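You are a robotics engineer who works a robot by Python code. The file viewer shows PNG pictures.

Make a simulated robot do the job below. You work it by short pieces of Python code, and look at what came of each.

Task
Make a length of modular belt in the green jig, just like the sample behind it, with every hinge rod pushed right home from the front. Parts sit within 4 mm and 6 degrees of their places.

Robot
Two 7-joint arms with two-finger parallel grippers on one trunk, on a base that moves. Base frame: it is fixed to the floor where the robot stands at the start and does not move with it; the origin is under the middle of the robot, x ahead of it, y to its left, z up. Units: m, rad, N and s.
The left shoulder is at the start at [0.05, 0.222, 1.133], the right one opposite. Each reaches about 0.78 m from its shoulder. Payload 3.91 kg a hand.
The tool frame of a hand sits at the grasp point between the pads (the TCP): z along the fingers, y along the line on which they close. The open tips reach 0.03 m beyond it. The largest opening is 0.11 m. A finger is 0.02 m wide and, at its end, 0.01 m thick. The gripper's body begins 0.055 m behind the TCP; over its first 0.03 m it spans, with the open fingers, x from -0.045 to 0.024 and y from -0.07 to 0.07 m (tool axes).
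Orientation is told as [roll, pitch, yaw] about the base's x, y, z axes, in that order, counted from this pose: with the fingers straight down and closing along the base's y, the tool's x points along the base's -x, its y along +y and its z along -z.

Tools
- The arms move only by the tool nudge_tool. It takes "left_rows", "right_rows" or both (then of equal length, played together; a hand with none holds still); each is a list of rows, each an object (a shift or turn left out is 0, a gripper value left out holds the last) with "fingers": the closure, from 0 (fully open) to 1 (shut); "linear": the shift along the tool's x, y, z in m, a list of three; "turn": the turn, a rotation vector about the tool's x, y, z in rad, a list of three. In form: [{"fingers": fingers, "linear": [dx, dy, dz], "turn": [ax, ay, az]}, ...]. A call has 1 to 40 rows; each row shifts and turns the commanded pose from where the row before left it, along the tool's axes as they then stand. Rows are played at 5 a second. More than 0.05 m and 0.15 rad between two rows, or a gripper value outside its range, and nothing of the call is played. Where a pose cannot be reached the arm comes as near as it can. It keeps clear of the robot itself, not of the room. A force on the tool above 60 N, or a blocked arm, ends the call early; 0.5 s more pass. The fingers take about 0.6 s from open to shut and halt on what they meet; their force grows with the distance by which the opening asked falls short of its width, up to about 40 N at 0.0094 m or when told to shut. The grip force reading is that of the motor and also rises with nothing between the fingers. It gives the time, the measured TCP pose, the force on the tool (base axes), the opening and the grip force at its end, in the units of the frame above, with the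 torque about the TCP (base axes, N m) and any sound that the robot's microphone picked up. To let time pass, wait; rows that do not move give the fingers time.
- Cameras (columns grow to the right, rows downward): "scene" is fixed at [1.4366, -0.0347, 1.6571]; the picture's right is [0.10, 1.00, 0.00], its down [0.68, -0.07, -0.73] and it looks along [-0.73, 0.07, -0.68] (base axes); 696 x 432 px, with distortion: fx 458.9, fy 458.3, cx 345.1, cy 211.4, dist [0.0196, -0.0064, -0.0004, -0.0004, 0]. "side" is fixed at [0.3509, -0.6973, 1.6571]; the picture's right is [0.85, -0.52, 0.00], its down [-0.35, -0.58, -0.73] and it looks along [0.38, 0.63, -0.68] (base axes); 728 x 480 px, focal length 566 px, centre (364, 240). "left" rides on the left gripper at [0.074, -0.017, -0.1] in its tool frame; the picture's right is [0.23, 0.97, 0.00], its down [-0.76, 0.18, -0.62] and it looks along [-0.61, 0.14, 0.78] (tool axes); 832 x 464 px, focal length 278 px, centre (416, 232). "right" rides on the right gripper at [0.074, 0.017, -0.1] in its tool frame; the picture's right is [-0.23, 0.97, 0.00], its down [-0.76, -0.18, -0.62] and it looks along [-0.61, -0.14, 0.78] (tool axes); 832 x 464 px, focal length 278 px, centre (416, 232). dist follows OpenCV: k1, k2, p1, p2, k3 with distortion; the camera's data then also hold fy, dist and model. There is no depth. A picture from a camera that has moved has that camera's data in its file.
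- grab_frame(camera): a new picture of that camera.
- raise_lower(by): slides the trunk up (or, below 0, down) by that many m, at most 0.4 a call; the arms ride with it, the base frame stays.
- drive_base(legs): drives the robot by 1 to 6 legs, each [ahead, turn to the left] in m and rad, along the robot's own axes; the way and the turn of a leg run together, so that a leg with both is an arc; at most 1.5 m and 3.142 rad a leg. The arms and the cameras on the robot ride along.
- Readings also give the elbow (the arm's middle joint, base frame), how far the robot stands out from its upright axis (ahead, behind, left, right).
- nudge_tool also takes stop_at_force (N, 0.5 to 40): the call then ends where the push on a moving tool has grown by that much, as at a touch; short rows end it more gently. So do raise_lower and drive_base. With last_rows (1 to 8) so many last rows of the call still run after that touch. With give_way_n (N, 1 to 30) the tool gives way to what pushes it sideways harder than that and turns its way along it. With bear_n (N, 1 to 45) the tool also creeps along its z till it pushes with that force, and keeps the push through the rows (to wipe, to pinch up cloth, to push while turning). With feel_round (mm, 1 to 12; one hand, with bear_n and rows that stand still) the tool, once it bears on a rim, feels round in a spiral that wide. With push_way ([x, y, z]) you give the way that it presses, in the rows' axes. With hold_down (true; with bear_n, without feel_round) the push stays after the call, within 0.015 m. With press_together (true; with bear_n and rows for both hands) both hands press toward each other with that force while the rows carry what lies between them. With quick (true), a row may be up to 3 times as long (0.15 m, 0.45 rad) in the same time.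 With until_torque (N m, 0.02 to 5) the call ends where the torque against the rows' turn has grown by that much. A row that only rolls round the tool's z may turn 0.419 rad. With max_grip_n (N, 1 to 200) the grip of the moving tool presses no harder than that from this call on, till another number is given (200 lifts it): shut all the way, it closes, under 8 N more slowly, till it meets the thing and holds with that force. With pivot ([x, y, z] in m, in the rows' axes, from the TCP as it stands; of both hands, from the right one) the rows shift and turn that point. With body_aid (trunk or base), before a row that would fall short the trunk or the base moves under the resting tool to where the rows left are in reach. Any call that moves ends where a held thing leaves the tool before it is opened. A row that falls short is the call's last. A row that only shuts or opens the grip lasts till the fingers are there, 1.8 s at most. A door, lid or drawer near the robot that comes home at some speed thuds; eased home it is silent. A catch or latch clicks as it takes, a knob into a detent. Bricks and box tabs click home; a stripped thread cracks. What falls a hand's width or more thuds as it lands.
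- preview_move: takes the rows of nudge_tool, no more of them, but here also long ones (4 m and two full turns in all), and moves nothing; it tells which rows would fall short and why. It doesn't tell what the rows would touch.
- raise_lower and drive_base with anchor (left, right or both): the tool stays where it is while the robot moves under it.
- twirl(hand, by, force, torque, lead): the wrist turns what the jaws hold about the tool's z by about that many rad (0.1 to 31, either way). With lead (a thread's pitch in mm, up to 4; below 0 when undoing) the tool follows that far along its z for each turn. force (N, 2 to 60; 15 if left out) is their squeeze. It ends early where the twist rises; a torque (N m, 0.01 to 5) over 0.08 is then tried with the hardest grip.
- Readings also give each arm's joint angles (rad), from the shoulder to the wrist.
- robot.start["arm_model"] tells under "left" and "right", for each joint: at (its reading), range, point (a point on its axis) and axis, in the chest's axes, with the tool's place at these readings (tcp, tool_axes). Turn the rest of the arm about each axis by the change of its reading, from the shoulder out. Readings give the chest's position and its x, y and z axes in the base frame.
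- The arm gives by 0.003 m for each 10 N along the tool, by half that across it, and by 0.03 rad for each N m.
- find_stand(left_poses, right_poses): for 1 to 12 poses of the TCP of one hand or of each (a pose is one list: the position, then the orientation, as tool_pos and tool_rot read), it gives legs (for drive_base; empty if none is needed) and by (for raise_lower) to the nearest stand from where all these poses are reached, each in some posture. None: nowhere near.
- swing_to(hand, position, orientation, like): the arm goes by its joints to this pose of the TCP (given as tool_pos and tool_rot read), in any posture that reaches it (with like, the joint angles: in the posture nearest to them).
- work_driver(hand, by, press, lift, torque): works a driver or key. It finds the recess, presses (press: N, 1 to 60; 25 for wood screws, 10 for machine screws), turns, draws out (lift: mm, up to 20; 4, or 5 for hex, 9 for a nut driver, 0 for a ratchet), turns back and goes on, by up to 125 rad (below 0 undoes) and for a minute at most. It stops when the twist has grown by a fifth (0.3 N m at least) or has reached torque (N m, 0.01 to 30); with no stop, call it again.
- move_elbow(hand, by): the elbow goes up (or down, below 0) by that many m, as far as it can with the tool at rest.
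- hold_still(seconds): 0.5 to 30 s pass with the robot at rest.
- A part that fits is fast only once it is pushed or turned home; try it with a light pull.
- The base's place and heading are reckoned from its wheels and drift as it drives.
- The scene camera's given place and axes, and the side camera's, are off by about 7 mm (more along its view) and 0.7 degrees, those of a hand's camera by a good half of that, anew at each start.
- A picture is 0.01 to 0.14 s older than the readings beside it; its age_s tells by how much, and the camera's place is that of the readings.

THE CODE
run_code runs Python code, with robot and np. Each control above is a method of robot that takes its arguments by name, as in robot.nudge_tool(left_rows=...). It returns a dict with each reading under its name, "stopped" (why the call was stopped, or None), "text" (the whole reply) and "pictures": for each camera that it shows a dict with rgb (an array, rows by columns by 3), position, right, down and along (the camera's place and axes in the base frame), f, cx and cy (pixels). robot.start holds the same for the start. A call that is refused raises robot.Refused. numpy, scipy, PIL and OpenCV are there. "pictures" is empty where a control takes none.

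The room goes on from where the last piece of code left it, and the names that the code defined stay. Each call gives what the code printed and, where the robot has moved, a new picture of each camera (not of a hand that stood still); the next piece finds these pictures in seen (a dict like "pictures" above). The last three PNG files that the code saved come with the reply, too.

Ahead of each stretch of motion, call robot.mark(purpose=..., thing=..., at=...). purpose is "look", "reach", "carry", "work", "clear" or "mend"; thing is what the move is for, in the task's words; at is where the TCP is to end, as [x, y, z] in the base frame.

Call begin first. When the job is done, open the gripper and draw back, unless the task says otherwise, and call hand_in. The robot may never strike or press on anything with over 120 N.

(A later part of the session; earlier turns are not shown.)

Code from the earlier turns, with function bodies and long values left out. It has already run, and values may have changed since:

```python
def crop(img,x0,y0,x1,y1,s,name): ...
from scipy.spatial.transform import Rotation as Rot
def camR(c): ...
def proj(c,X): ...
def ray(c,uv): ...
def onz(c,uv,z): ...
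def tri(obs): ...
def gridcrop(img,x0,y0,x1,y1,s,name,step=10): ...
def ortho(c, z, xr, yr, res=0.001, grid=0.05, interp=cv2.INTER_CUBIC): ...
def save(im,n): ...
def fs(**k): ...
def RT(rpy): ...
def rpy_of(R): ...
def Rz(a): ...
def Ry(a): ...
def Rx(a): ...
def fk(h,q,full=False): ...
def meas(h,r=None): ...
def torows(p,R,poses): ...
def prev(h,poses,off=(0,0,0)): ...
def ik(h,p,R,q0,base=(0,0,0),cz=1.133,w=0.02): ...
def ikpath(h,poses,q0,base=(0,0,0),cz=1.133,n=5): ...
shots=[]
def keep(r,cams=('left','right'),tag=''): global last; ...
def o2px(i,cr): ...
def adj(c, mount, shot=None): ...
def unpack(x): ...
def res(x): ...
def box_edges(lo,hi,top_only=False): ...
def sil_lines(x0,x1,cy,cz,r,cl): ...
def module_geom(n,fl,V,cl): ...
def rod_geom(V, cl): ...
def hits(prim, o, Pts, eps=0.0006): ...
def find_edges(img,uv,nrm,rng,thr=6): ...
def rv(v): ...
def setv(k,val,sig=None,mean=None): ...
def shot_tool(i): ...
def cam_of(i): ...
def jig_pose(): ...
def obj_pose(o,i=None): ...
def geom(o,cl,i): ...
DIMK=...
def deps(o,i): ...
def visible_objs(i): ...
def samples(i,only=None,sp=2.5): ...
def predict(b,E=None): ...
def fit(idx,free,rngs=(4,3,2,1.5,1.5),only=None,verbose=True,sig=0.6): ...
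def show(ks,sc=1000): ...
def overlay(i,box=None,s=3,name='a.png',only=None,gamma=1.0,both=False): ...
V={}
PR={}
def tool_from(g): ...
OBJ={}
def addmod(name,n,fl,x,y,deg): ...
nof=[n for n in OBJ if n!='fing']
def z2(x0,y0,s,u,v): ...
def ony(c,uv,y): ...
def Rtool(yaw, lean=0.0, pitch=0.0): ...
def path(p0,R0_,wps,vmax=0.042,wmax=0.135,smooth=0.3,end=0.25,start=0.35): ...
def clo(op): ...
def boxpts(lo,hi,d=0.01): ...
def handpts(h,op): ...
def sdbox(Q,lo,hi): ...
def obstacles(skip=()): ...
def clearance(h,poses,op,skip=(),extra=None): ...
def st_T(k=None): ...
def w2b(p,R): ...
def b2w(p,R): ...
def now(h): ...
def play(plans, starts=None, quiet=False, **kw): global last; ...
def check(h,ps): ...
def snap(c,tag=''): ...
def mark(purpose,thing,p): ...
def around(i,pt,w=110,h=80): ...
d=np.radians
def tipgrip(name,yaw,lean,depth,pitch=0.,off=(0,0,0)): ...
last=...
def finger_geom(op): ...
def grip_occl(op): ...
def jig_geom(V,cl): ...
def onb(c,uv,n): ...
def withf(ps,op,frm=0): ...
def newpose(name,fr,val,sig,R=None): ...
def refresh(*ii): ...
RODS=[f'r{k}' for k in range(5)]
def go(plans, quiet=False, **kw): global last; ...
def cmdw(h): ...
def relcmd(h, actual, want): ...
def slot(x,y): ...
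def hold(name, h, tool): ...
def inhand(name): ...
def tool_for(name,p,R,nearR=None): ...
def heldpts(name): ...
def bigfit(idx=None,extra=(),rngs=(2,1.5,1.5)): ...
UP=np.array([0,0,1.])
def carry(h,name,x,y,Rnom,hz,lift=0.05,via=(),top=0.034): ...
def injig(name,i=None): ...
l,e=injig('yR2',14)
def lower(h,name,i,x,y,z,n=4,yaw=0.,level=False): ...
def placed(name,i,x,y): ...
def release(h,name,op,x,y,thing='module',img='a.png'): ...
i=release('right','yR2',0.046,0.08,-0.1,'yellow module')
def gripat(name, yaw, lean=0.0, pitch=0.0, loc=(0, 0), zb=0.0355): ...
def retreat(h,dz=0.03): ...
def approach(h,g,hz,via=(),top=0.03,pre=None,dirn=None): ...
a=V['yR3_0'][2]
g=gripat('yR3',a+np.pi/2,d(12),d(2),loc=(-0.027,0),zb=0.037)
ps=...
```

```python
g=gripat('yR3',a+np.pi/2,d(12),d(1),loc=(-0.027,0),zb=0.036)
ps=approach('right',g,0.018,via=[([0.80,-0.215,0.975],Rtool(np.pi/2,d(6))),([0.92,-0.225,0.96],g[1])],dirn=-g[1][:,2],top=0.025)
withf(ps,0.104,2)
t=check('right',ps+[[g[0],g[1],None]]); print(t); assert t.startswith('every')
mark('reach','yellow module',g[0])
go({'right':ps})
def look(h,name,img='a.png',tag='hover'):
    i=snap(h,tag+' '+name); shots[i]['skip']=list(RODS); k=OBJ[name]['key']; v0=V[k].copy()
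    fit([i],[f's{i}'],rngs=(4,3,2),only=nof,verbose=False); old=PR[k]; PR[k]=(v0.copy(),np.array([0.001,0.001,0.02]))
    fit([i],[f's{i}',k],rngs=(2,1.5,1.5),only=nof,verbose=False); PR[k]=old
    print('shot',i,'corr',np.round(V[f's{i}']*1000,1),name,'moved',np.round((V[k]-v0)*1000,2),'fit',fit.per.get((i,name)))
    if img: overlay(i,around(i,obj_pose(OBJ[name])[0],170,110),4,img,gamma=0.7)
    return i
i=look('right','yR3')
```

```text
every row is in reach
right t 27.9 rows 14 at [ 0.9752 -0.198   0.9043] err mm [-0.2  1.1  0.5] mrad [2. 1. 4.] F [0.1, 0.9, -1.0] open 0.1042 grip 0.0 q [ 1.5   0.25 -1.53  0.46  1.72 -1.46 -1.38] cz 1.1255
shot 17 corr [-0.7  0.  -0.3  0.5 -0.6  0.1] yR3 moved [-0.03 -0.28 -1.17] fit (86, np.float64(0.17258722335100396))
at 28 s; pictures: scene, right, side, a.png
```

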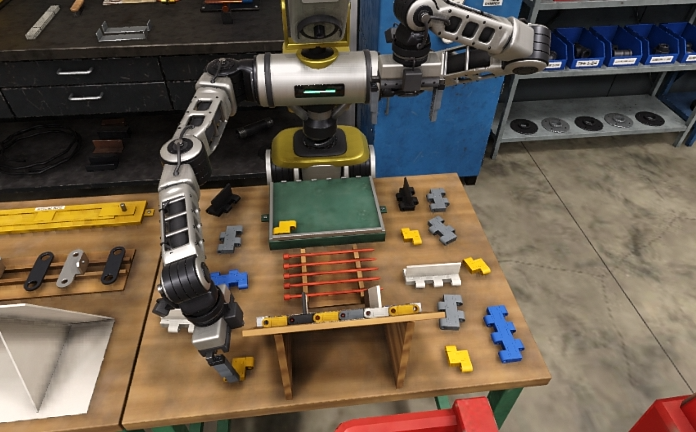

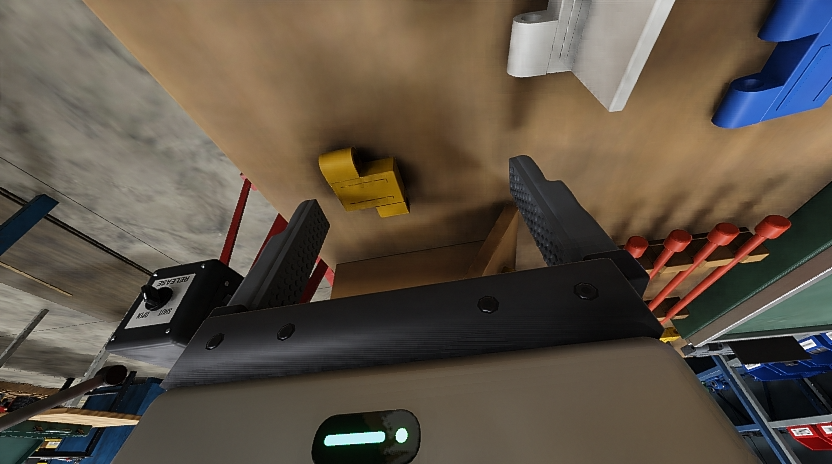

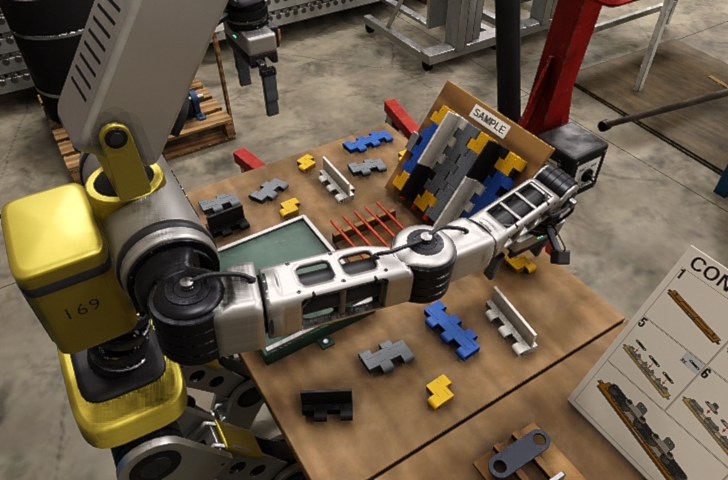

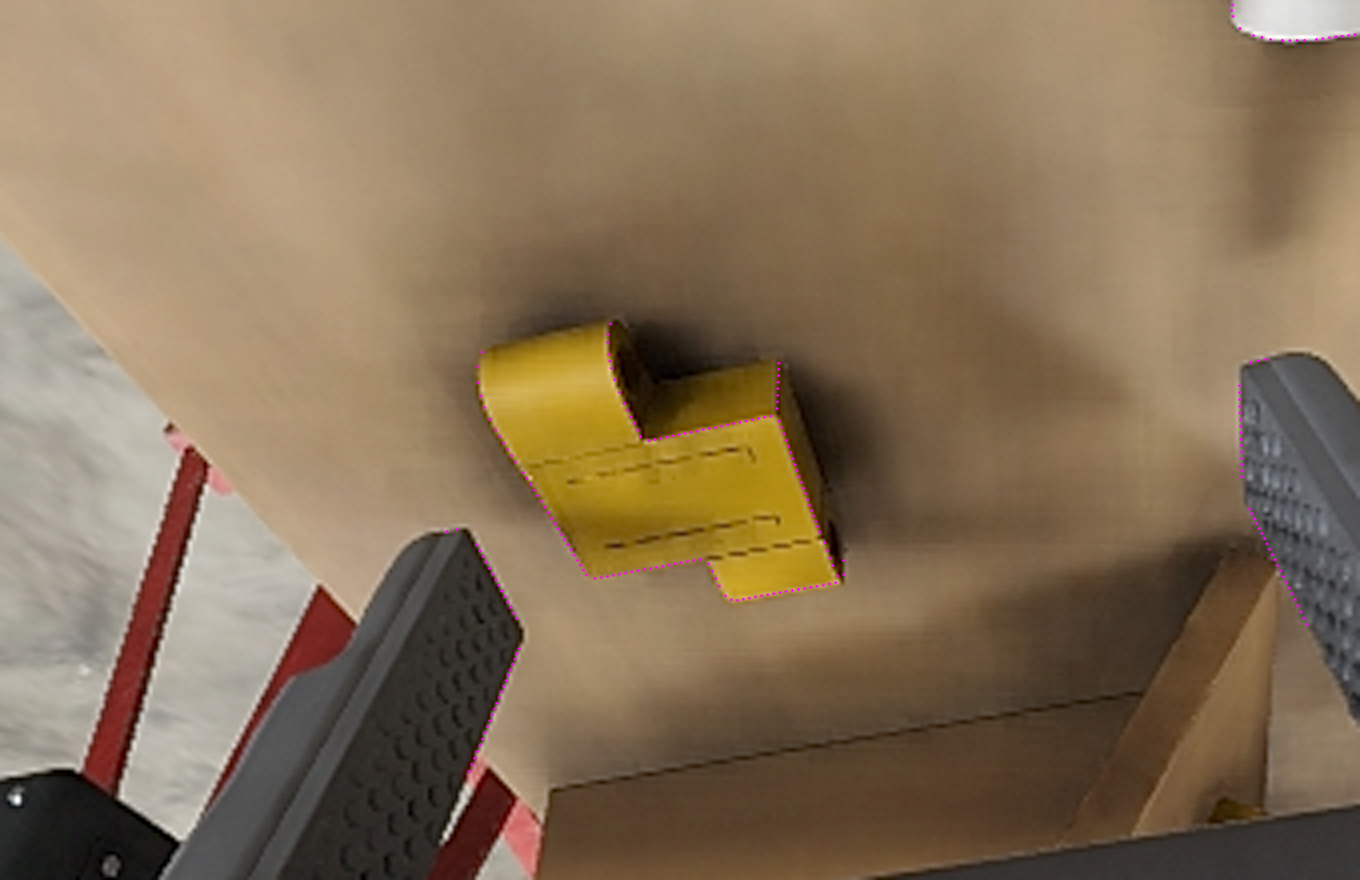

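```python
def grasp(h,name,i,g,thing,force=15,closing=(),centre=None,img='a.png',fr=(0.25,0.65,0.92,1)):
    act=shot_tool(i); tgt=relcmd(h,act,g); pc,Rc_=cmdw(h); dv=tgt[0]-pc; ax=g[1][:,2] if abs(g[1][2,2])<0.995 else -UP
    al=dv@ax; lat=dv-al*ax; print('go',np.round(al*1000,1),'side',np.round(lat*1000,1))
    ps=[[pc+lat*min(1,f*2.5)+ax*al*f,tgt[1],None] for f in fr]+[[tgt[0],tgt[1],clo(o)] for o in closing]+[[tgt[0],tgt[1],1.0]]
    mark('reach',thing,g[0]); go({h:ps},max_grip_n=force)
    j=snap(h,'gripped '+name); shots[j]['skip']=list(RODS)
    fit([j],[f's{j}'],rngs=(4,3,2,1.5),only=[n for n in nof if n!=name],verbose=False); t_=shot_tool(j)
    print('actual-want',np.round((t_[0]-g[0])*1000,1),np.round(Rot.from_matrix(t_[1]@g[1].T).as_rotvec()*1000))
    k=hold(name,h,t_)
    if centre is not None:
        pl,Rl=inhand(name); V[k][1]-=(pl+Rl@np.array([centre[0],centre[1],0.007]))[1]; PR[k]=(V[k].copy(),PR[k][1])
    refresh(j); v0=V[k].copy(); fit([j],[k],rngs=(4,3,2,1.5),only=[name],verbose=False); print('in hand',np.round(V[k]*1000,1),'was',np.round(v0[:3]*1000,1),fit.per)
    if img: overlay(j,around(j,obj_pose(OBJ[name],j)[0],150,95),4,img,gamma=0.7)
    return j
a=V['yR3_0'][2]; g=gripat('yR3',a+np.pi/2,d(12),d(1),loc=(-0.027,0),zb=0.036)
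j=grasp('right','yR3',i,g,'yellow module',closing=(0.085,0.065,0.048),centre=(0,0))
```

```text
go 18.4 side [ 0.2 -0.4 -0.1]
right t 34.0 rows 8 at [ 0.9764 -0.1958  0.887 ] err mm [ 0.5 -0.1  1.3] mrad [ 2.  1. -1.] F [0.4, -0.1, 0.1] open 0.0385 grip 12.2 q [ 1.47  0.22 -1.52  0.42  1.71 -1.43 -1.4 ] cz 1.1255
actual-want [0.7 0.2 0.2] [ 1. -1. -4.]
in hand [ 2.5 -0.  38.4  8.5 -2.9  1.2] was [ 2.6  0.1 38.6] {(18, 'yR3'): (63, np.float64(0.14619860053082412))}
at 34 s; pictures: scene, right, side, a.png
```

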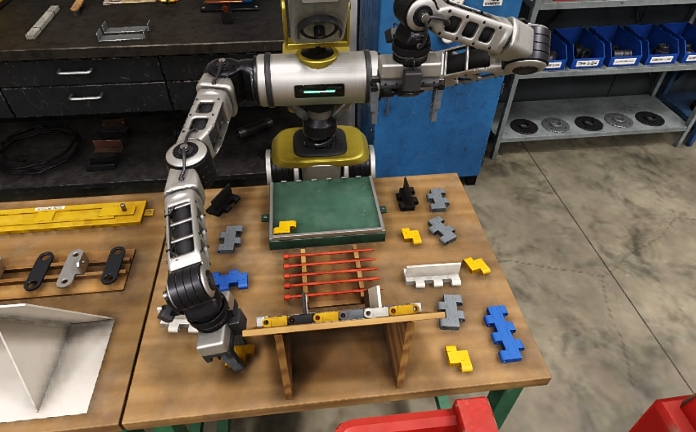

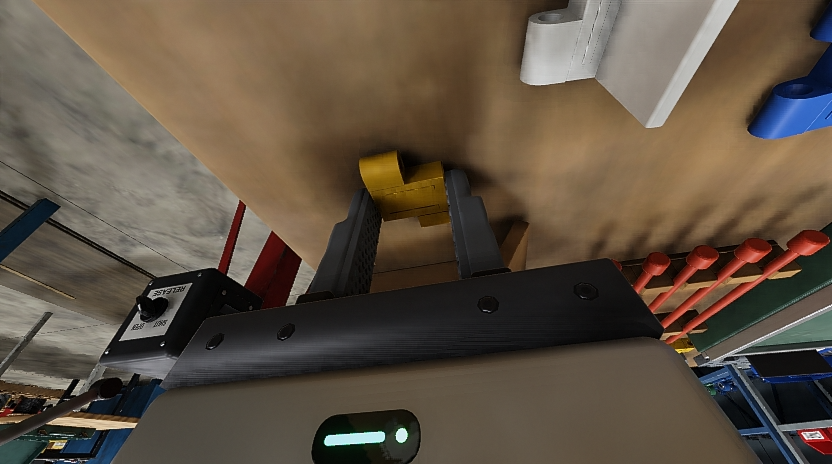

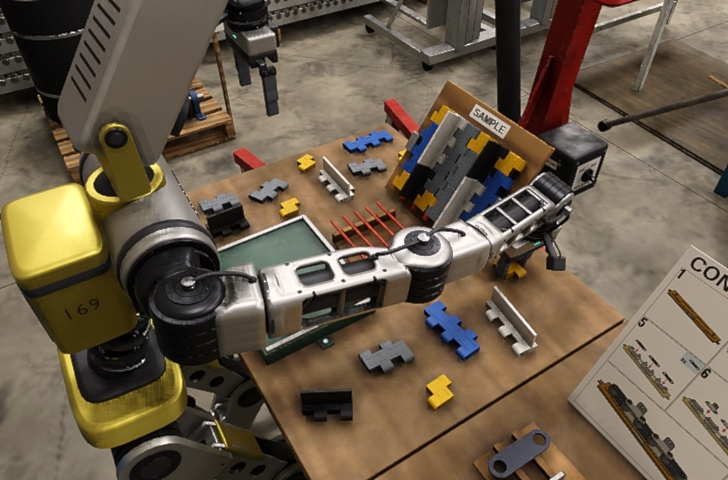

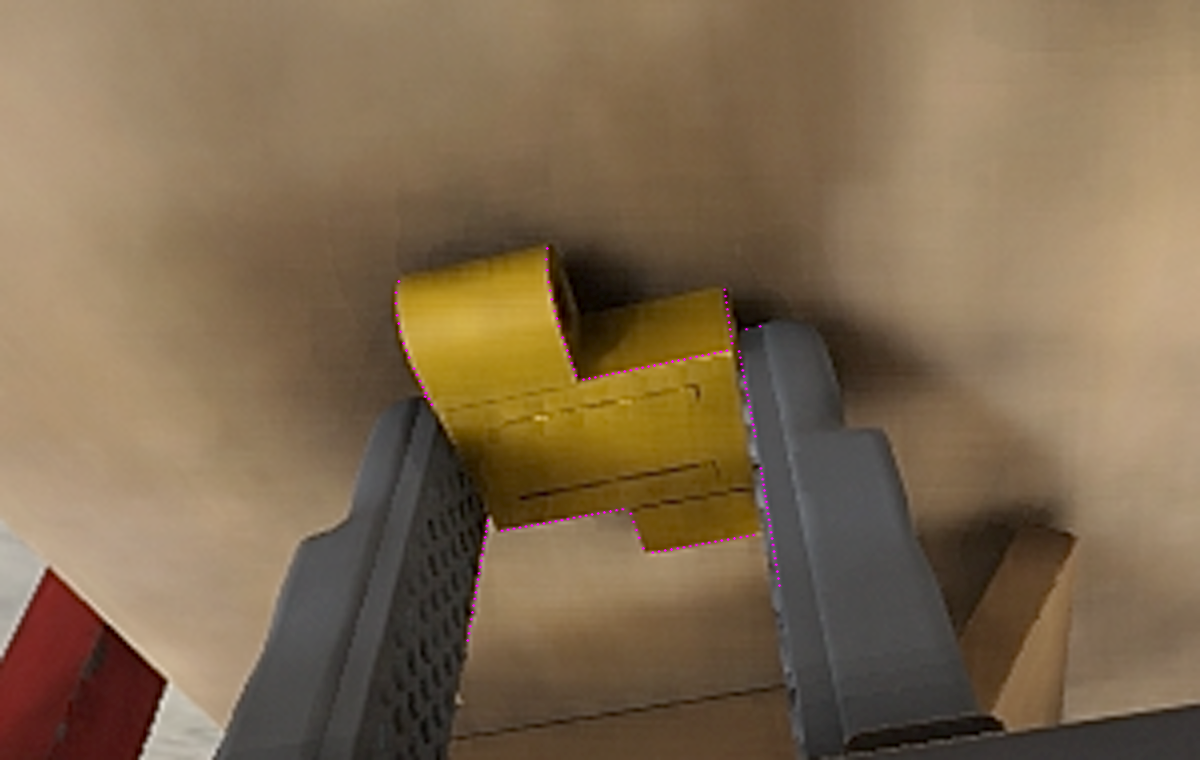

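```python
def overslot(h,name,img='a.png',box=(190,110)):
    i=snap(h,'over slot '+name); shots[i]['skip']=list(RODS); k=OBJ[name]['key']; v0=V[k].copy()
    fit([i],[f's{i}',k],rngs=(4,3,2,1.5,1.5),only=nof,verbose=False); l,e=injig(name,i)
    print('shot',i,'corr',np.round(V[f's{i}']*1000,1),'slip',np.round((V[k]-v0)*1000,1),'\n  in jig',np.round(l*1000,2),np.round(e*1000,1),{k_[1]:(v[0],round(float(v[1]),2)) for k_,v in fit.per.items()})
    if img: overlay(i,around(i,obj_pose(OBJ[name],i)[0],*box),4,img,gamma=0.7)
    return i
pc,Rc_=cmdw('right')
p,R=slot(0.065,-0.02); tp,tR=tool_for('yR3',p+UP*0.012,R,Rc_)
w=[(pc-Rc_[:,2]*0.015,Rc_),(np.array([0.93,-0.212,0.94]),Rc_),(np.array([0.84,-0.20,0.958]),tR),(tp+UP*0.04,tR),(tp+UP*0.018,tR)]
ps=path(pc,Rc_,w,smooth=0.25,end=0.35,start=0.25)+[[tp+UP*z,tR,None] for z in(0.009,0.003,0)]
c_=clearance('right',ps[1:],0.04,extra=heldpts('yR3')); t=check('right',ps); print(len(ps),c_,t)
assert min(x[1] for x in c_)>0.004 and t.startswith('every')
mark('carry','yellow module',tp-UP*0.012)
go({'right':ps})
i=overslot('right','yR3')
```

```text
16 [('fingers', 0.0096, 'jig', 14), ('body', 0.0238, 'board', 0), ('held', 0.012, 'jig', 14)] every row is in reach
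right t 37.5 rows 16 at [ 0.656  -0.0304  0.9275] err mm [ 0.4 -1.4 -0.5] mrad [-0. -1.  1.] F [-0.3, 1.1, 0.5] open 0.0385 grip 11.3 q [ 1.54  0.52 -1.6   2.19  1.49 -1.35  0.08] cz 1.1318
shot 19 corr [ 0.2 -0.3  0.   0.   0.6  0.3] slip [-0.1  0.1 -0.2 -3.5  7.9 -2.1] 
  in jig [ 65.53 -20.36  12.34] [-3.2  6.2  0.7] {'yR2': (85, 0.25), 'yR3': (62, 0.15), 'jig': (238, 0.17)}
at 38 s; pictures: scene, right, side, a.png
```

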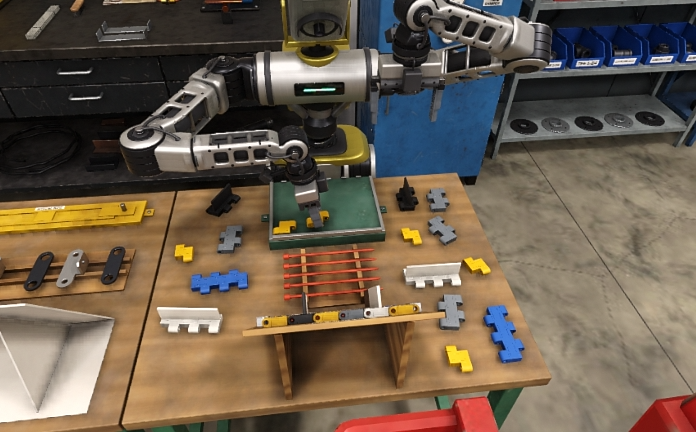

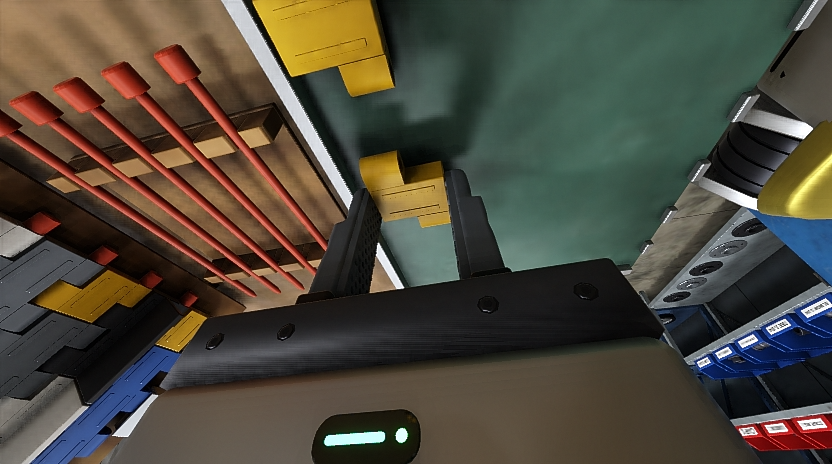

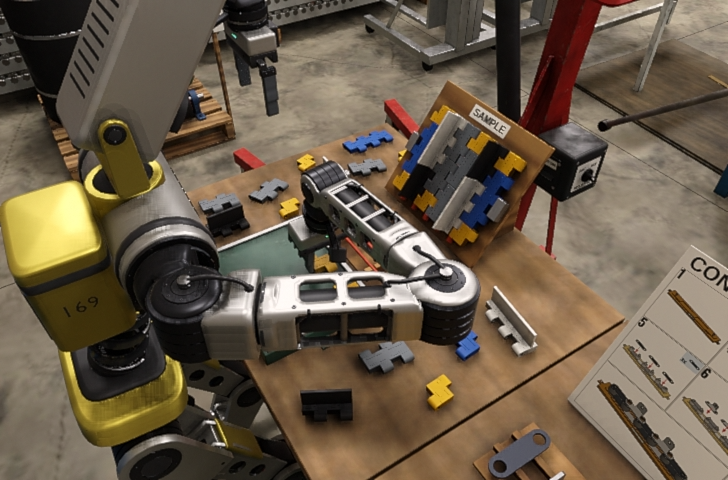

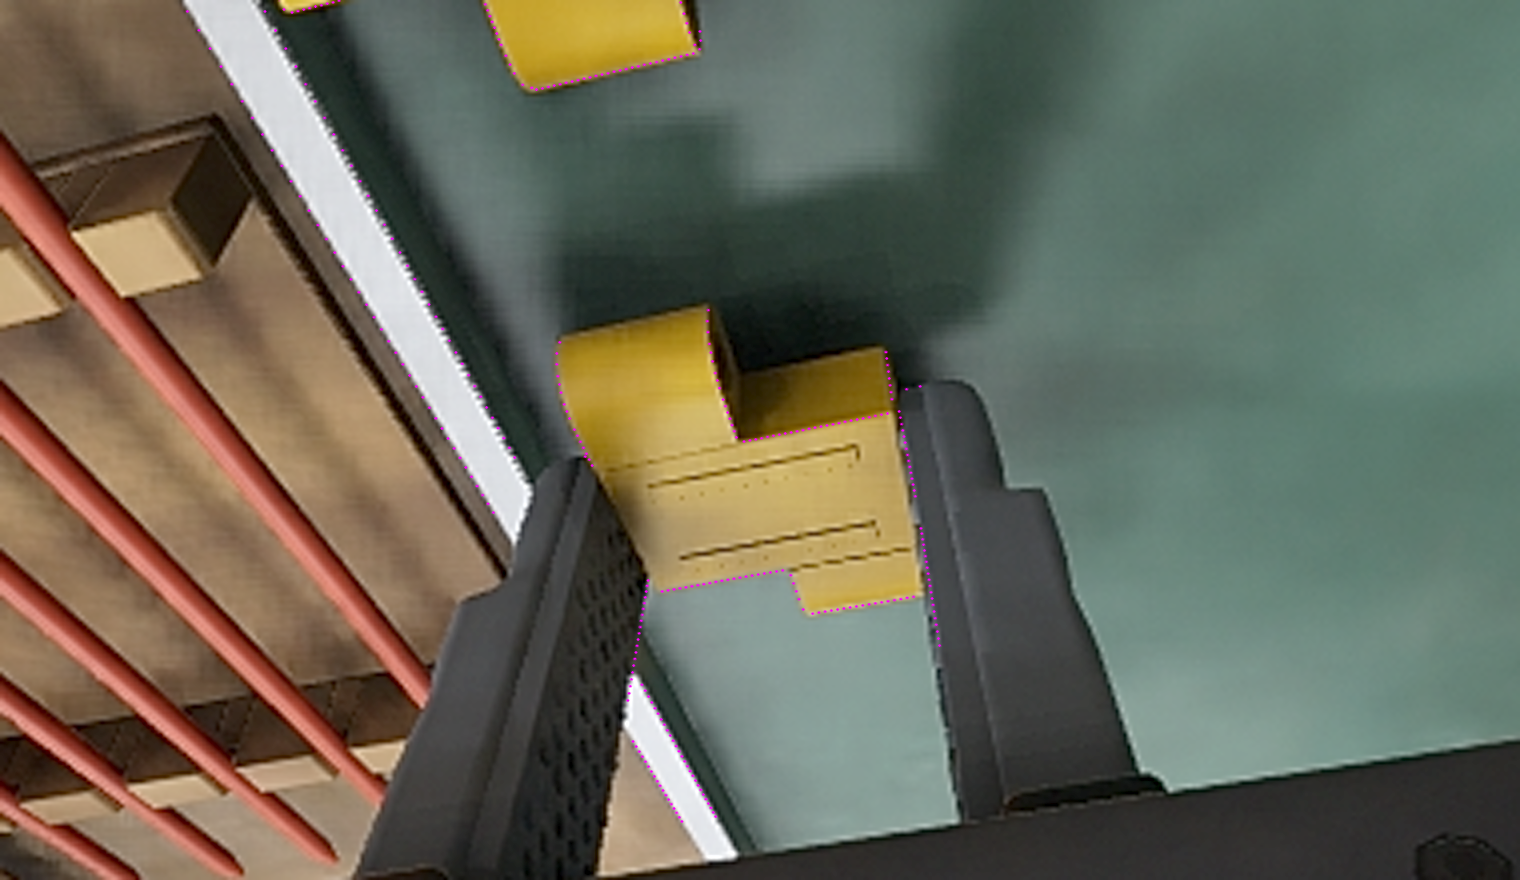

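```python
ps=lower('right','yR3',i,0.065,-0.02,-0.0002,n=4)
go({'right':ps})
i=release('right','yR3',0.045,0.065,-0.02,'yellow module')
```

```text
right t 38.5 rows 4 at [ 0.6559 -0.0288  0.9167] err mm [ 0.9 -0.1  1.3] mrad [-0. -1.  4.] F [-0.3, 0.2, 0.0] open 0.0385 grip 12.2 q [ 1.52  0.52 -1.62  2.19  1.45 -1.34  0.09] cz 1.1318
right t 39.3 rows 1 at [ 0.6561 -0.0294  0.9152] err mm [ 1.1 -0.7 -0.2] mrad [-0. -1.  4.] F [-0.7, -0.1, 0.8] open 0.0452 grip 0.0 q [ 1.51  0.52 -1.62  2.19  1.45 -1.33  0.09] cz 1.1318
yR3 lies at [ 65.06 -19.47   0.54] fit (93, np.float64(0.17503193765877562))
at 39 s; pictures: scene, right, side, a.png
```

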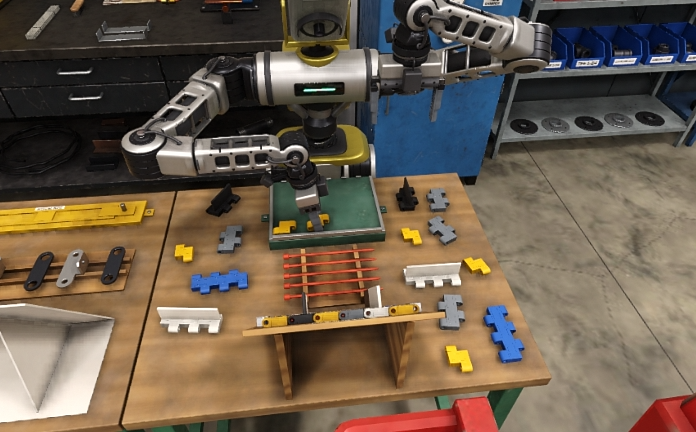

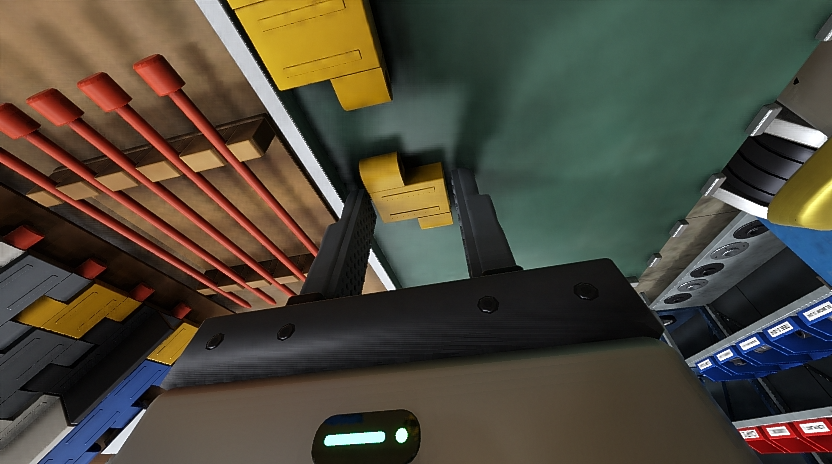

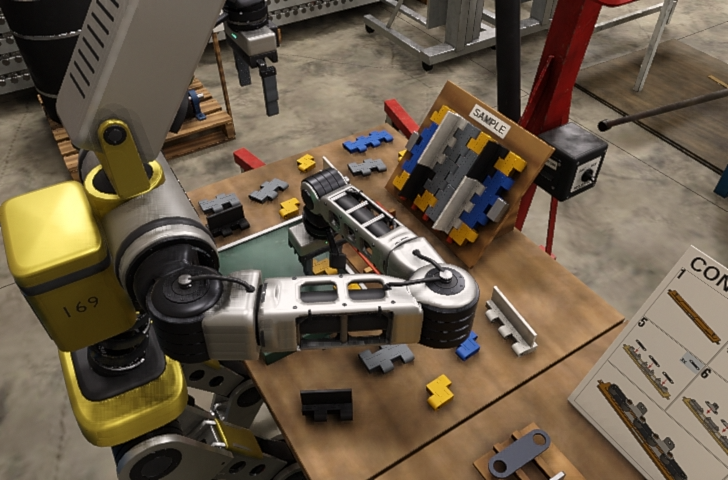

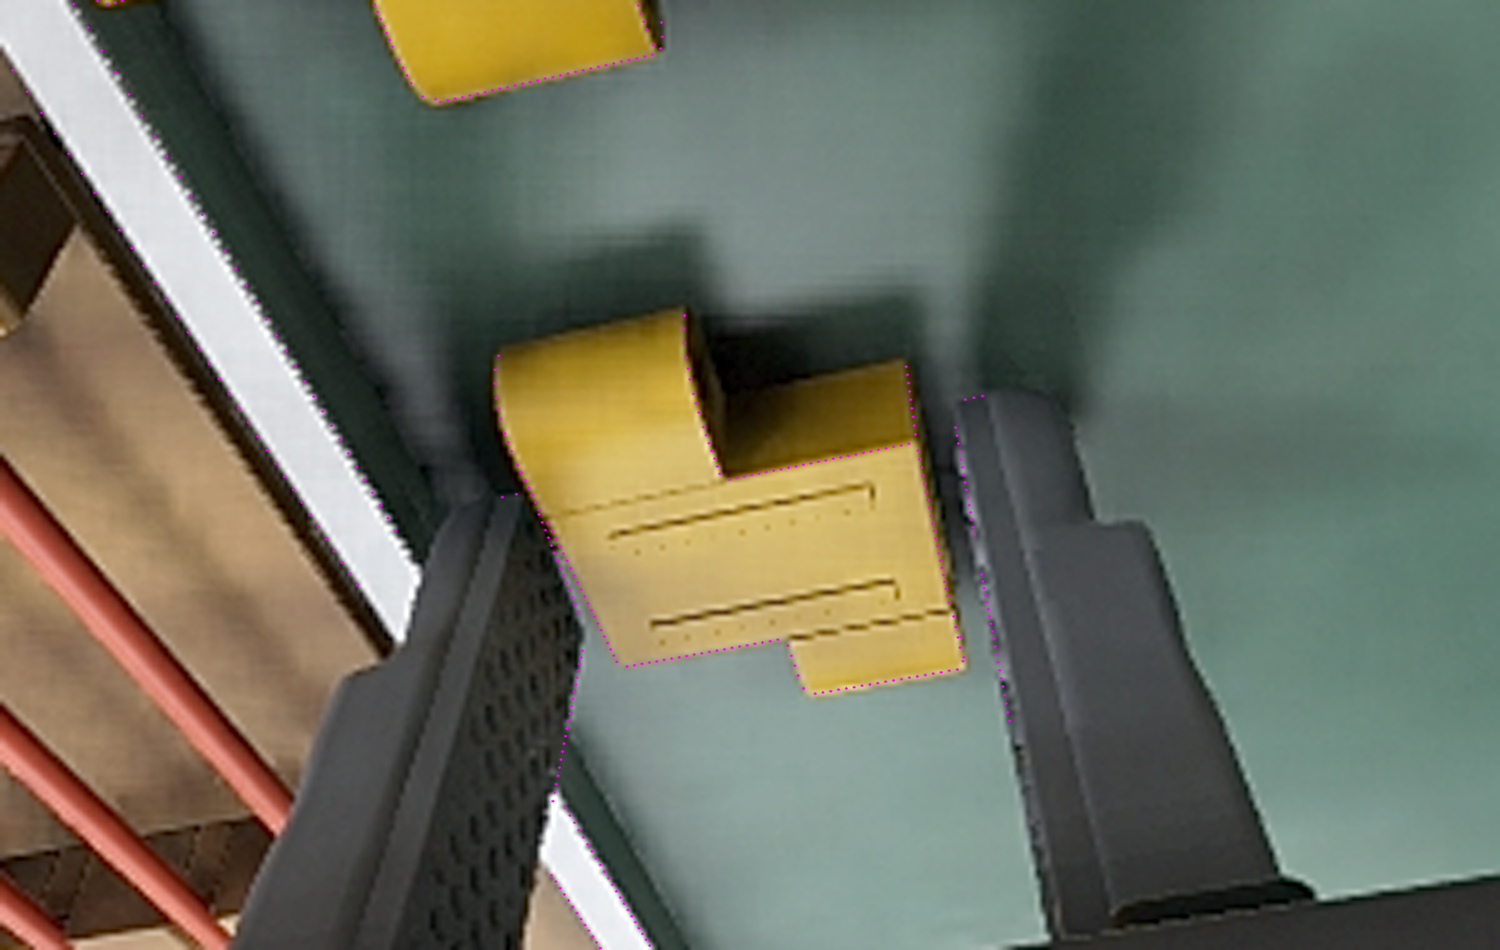

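```python
def reach(h,name,g,op,thing,hz=0.018,via=(),dirn=None,frm=2,pre=None,minc=0.003,top=0.03):
    ps=approach(h,g,hz,via=via,dirn=dirn,pre=pre,top=top); withf(ps,op,frm)
    c_=clearance(h,ps[frm:],op); cg=clearance(h,[g],op); t=check(h,ps+[[g[0],g[1],None]]); print(len(ps),'way',c_,'at grip',cg,t)
    assert min(x[1] for x in c_)>minc and t.startswith('every')
    mark('reach',thing,g[0]); go({h:ps})
    return look(h,name)
print(V['gR_0'])
def g_gR(): return gripat('gR',V['gR_0'][2]+np.pi/2,loc=(-0.01,-0.025),zb=0.0355)
i=reach('right','gR',g_gR(),0.028,'grey module',pre=retreat('right',0.035))
```

```text
[ 0.665  -0.2355 -0.0347]
11 way [('fingers', 0.0103, 'gR', 8), ('body', 0.0632, 'kR', 8)] at grip [('fingers', 0.0017, 'gR', 0), ('body', 0.0471, 'kR', 0)] every row is in reach
right t 42.0 rows 11 at [ 0.655  -0.2594  0.9034] err mm [0.9 0.1 1.3] mrad [ 1. -3.  4.] F [0.3, -0.7, 0.8] open 0.0276 grip 0.1 q [ 1.55  1.26 -1.71  2.34  1.45 -1.46 -0.46] cz 1.1315
shot 21 corr [-2.  -0.4 -0.6 -0.4 -0.4 -0.1] gR moved [ 0.19 -0.08  1.17] fit (59, np.float64(0.10079626739023675))
at 42 s; pictures: scene, right, side, a.png
```

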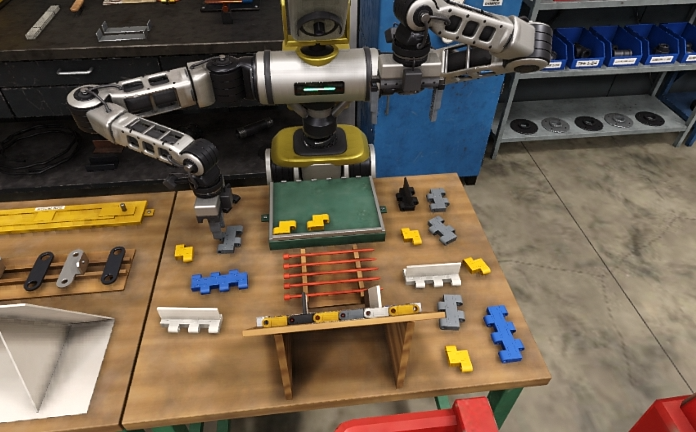

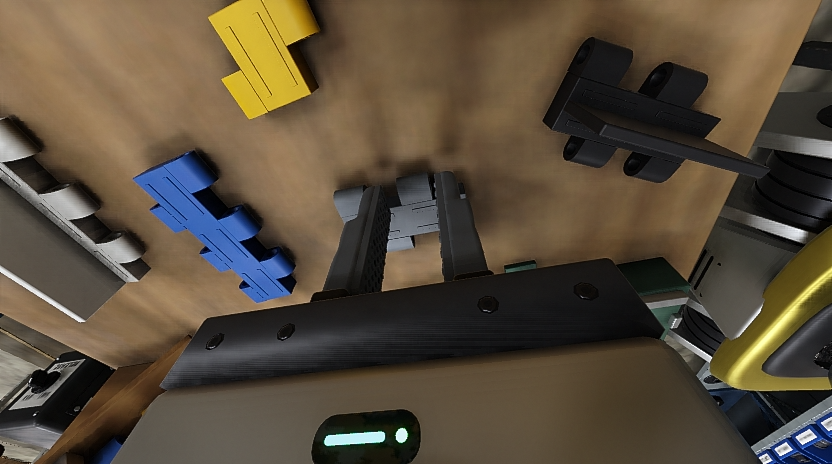

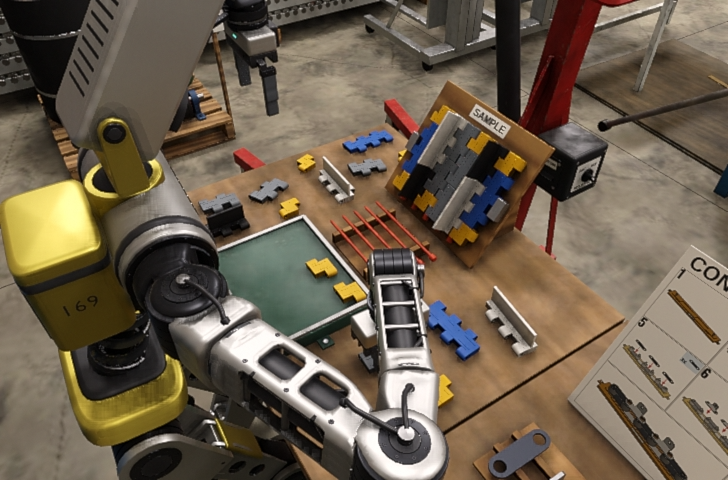

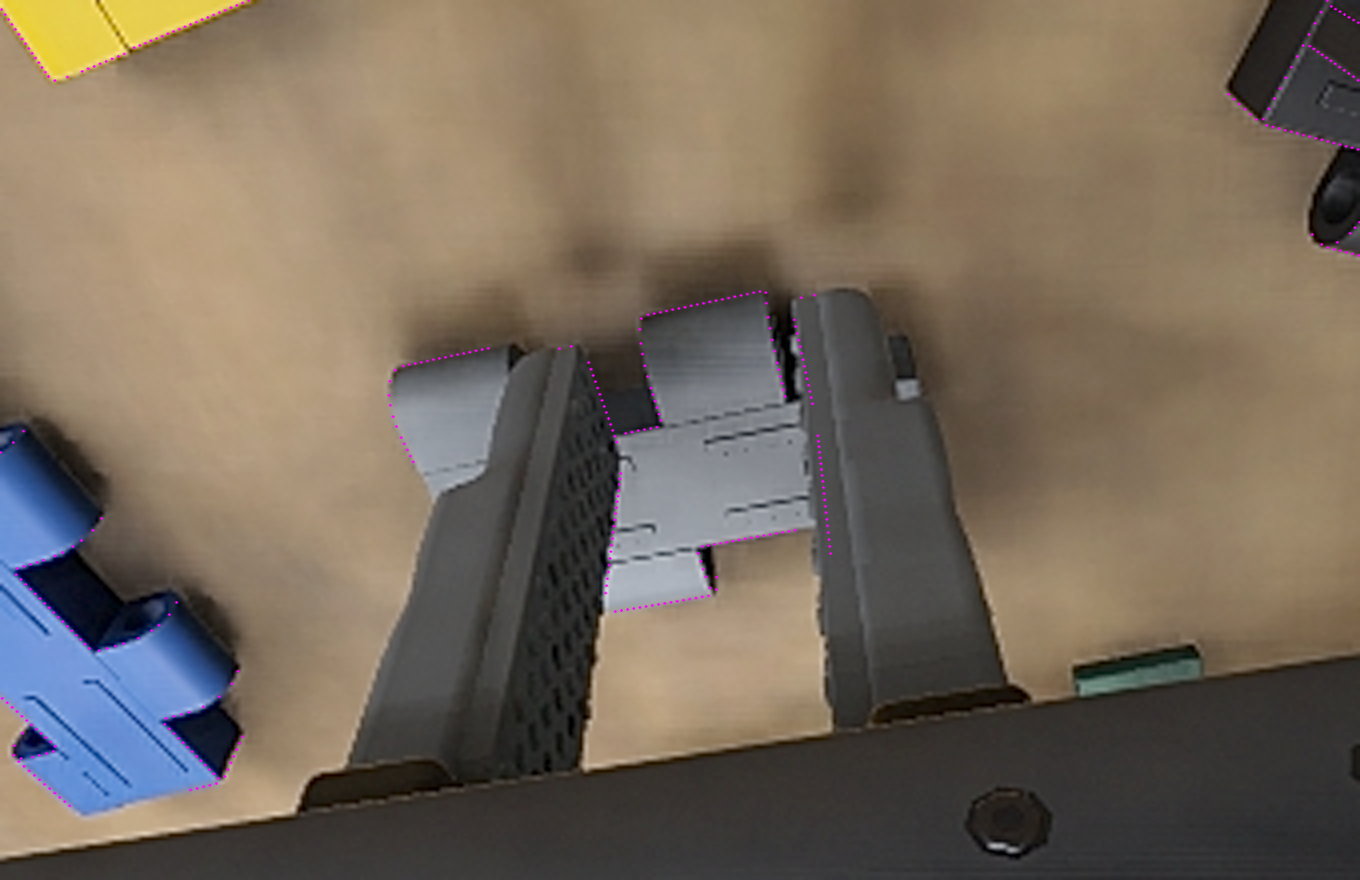

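```python
def grip_occl(op):
    prim=[('b',(-0.046,-0.075,-0.095),(0.0255,0.075,-0.0525))]
    for s in(1,-1):
        for (t,z1,w) in((0.0115,0.0318,0.012),(0.017,0.012,0.012),(0.021,-0.02,0.014)):
            a,b=s*(op/2-0.0011),s*(op/2+t); prim.append(('b',(-0.010,min(a,b),-0.056),(w,max(a,b),z1)))
    return prim
def finger_geom(op):
    E=[];prim=[];zt=V['fz'][0];x1,x2,x3,o3=V['fw']
    for s in(1,-1):
        y=s*(op/2+V['fo'][0]); y3=s*(op/2+V['fo'][0]+o3)
        a=np.array([x2,y,zt]);b=np.array([x3,y3,0.0])
        E+=[[a+(b-a)*0.08,b],[(x1-0.002,y,zt),(x2+0.002,y,zt)],[(x1,y+s*0.0007,zt),(x1,y+s*0.004,zt)]]
    return np.array(E,float),np.ones(6,bool)&(op>0.07),prim
j=grasp('right','gR',i,g_gR(),'grey module',force=20,centre=(-0.01,-0.02),img='b.png')
def docarry(h,name,x,y,Rnom,thing,hz=0.018,lift=0.05,via=(),minc=0.003,top=0.034):
    ps=carry(h,name,x,y,Rnom,hz,lift=lift,via=via,top=top)
    c_=clearance(h,ps[1:],last[h+'_opening'],extra=heldpts(name)); t=check(h,ps); print(len(ps),c_,t)
    assert min(x_[1] for x_ in c_)>minc and t.startswith('every')
    mark('carry',thing,ps[-1][0]-UP*hz); go({h:ps})
    return overslot(h,name)
assert 0.016<last['right_opening']<0.021
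i=docarry('right','gR',0.003,-0.02,Rtool(np.pi/2),'grey module',lift=0.06)
```

```text
go 18.9 side [-0.1 -0.6  0. ]
right t 43.7 rows 5 at [ 0.6546 -0.2595  0.8843] err mm [0.6 0.6 1.1] mrad [-3. -5.  1.] F [0.0, -0.9, -0.1] open 0.0186 grip 19.6 q [ 1.5   1.25 -1.73  2.33  1.39 -1.42 -0.45] cz 1.1315
actual-want [-0.1  0.2  0. ] [-2. -2. -4.]
in hand [-24.3 -10.2  35.6   5.7   5.2   2.9] was [-24.3  -9.9  35.5] {(22, 'gR'): (53, np.float64(0.17705193907020295))}
13 [('fingers', 0.0235, 'jig', 11), ('body', 0.0747, 'kR', 0), ('held', 0.0056, 'yR3', 11)] every row is in reach
right t 46.6 rows 13 at [ 0.5843 -0.0488  0.9309] err mm [ 0.3  0.2 -0.7] mrad [2. 4. 1.] F [0.0, -0.5, -0.1] open 0.0186 grip 19.2 q [ 1.62  0.39 -1.65  2.37  1.55 -1.5   0.39] cz 1.1318
shot 23 corr [ 0.6 -0.6  0.3  0.3 -0.3  0.7] slip [-0.1 -0.1  0.3 -7.4  5.   0.2] 
  in jig [  2.89 -19.78  18.02] [-5.7  6.3  1.8] {'yR2': (139, 0.21), 'yR3': (51, 0.15), 'gR': (55, 0.21), 'jig': (298, 0.26)}
at 47 s; pictures: scene, right, side, b.png, a.png
```

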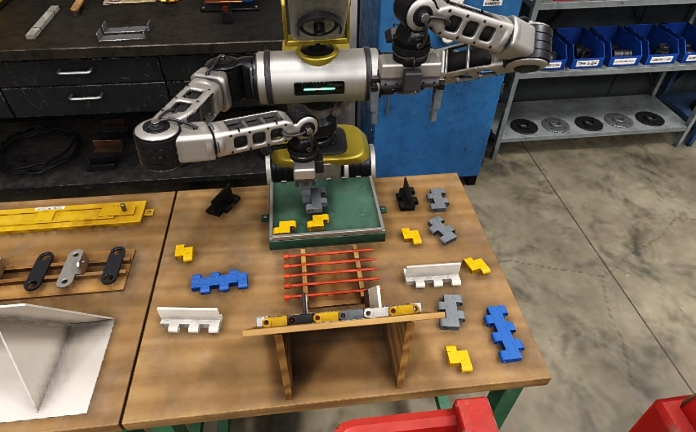

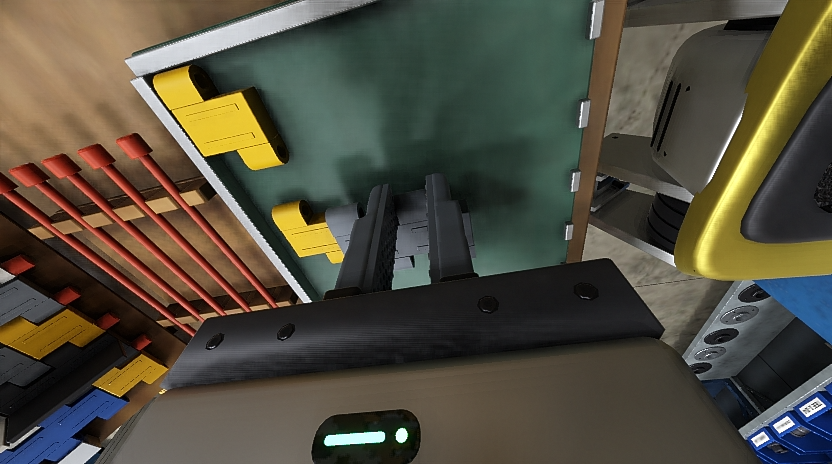

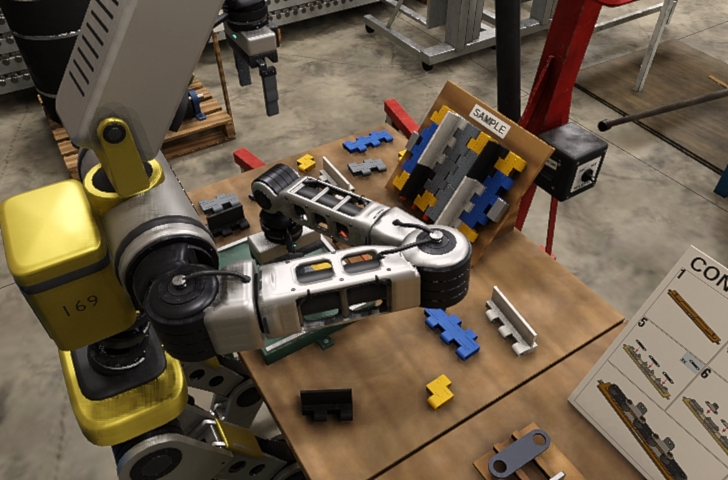

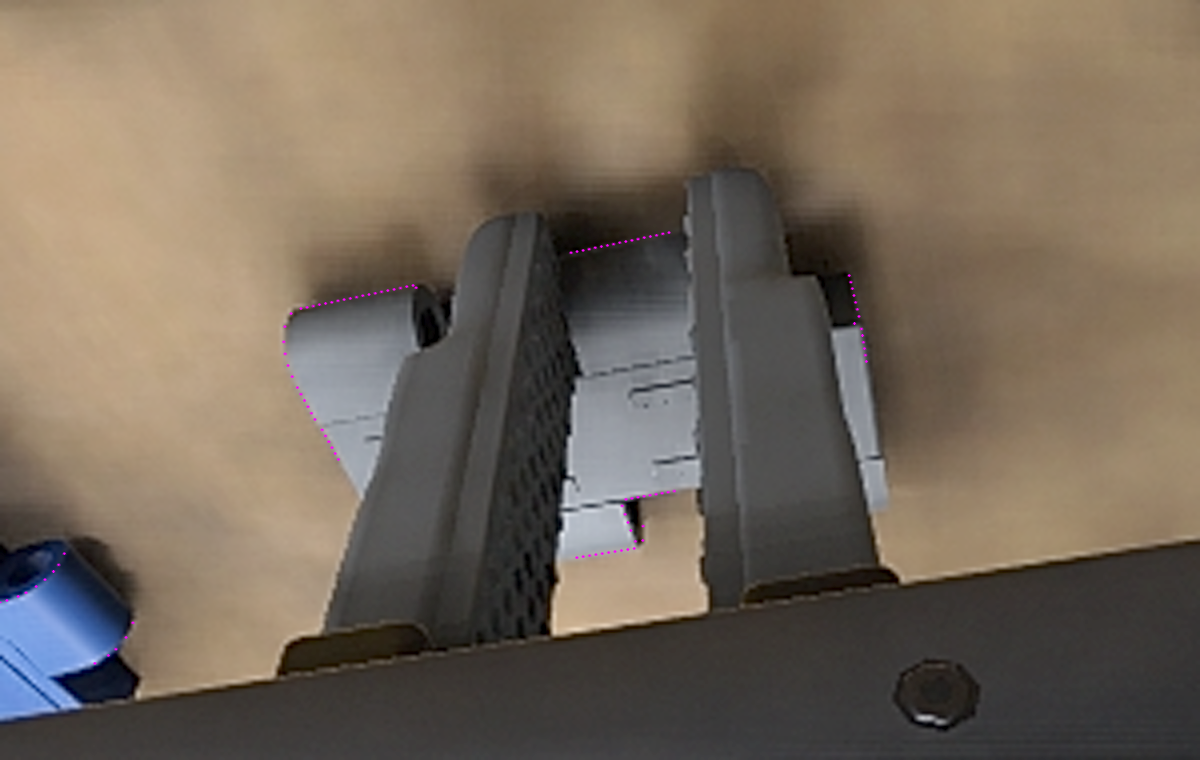

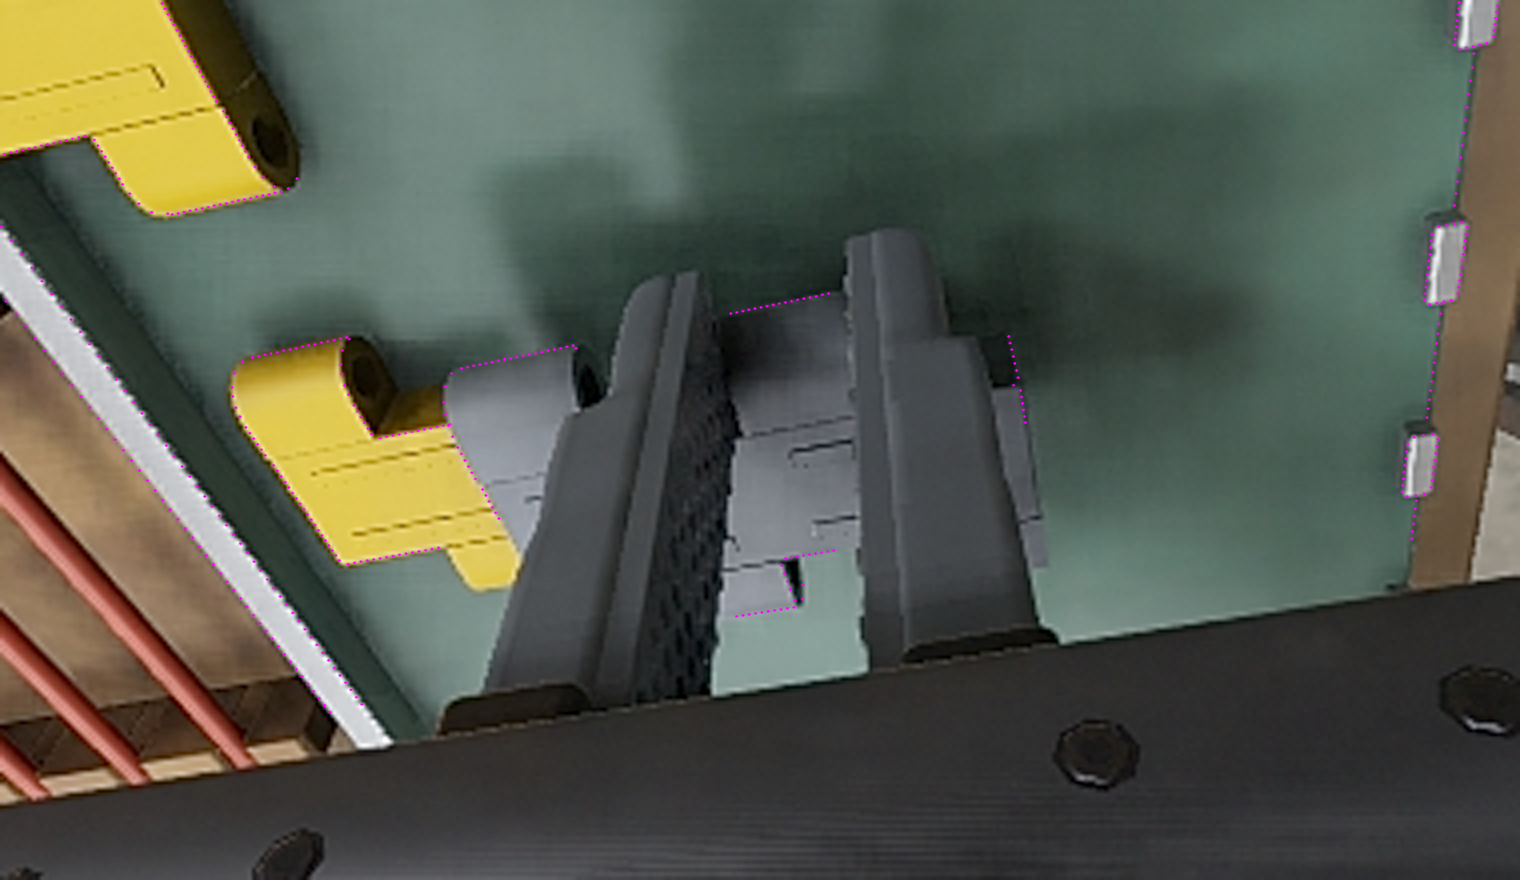

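```python
def target(h,name,i,x,y,z,yaw=0.):
    act=shot_tool(i); p,R=obj_pose(OBJ[name],i); l,e=injig(name,i); pw,Rw=slot(x,y); dR=rv([0,0,yaw-e[2]])
    return relcmd(h,act,(pw+UP*z+dR@(act[0]-p),dR@act[1]))
def pushrow(h,name,i,x0,x1,y,z,thing):
    a=target(h,name,i,x0,y,z); b=target(h,name,i,x1,y,z); pc,Rc_=cmdw(h)
    ps=[[np.r_[a[0][:2],pc[2]+(a[0][2]-pc[2])*f],a[1],None] for f in(0.2,0.6,0.92)]
    n=3 if x1-x0<0.008 else 6; fr={3:[0.3,0.75,1],6:[0.1,0.3,0.55,0.8,0.94,1]}[n]
    ps+=[[a[0]+(b[0]-a[0])*f,a[1],None] for f in fr]
    mark('work',thing,b[0]); go({h:ps})
def after_push(h,name,other,xo,yo,img='a.png'):
    k=newpose(other,'jig',[xo,yo,0],[0.002,0.002,0.03])
    i=snap(h,'pushed'); shots[i]['skip']=list(RODS)
    fit([i],[f's{i}'],rngs=(4,3,2),only=[n for n in nof if n not in(other,name)],verbose=False)
    fit([i],[f's{i}',k],rngs=(3,2,1.5,1.5),only=nof,verbose=False); l,e=injig(name,i)
    print('shot',i,other,np.round(V[k]*1000,2),name,np.round(l*1000,2),np.round(e*1000,1),{k_[1]:(v[0],round(float(v[1]),2)) for k_,v in fit.per.items()})
    if img: overlay(i,around(i,obj_pose(OBJ[name],i)[0],190,110),4,img,gamma=0.7)
    return i
pushrow('right','gR',i,0.003,0.0208,-0.02,0.0015,'grey and yellow modules')
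i=after_push('right','gR','yR3',0.080,-0.0196)
```

```text
right t 48.7 rows 9 at [ 0.6027 -0.0495  0.9161] err mm [ 0.8 -0.6  1. ] mrad [2. 4. 3.] F [0.6, 0.6, -0.4] open 0.0186 grip 19.3 q [ 1.58  0.41 -1.69  2.31  1.5  -1.49  0.31] cz 1.1318
shot 24 yR3 [ 80.62 -19.47  -4.06] gR [ 21.22 -20.45   2.47] [-5.6  6.5  1.9] {'yR2': (133, 0.26), 'yR3': (57, 0.15), 'gR': (55, 0.17), 'jig': (280, 0.37)}
at 49 s; pictures: scene, right, side, a.png
```

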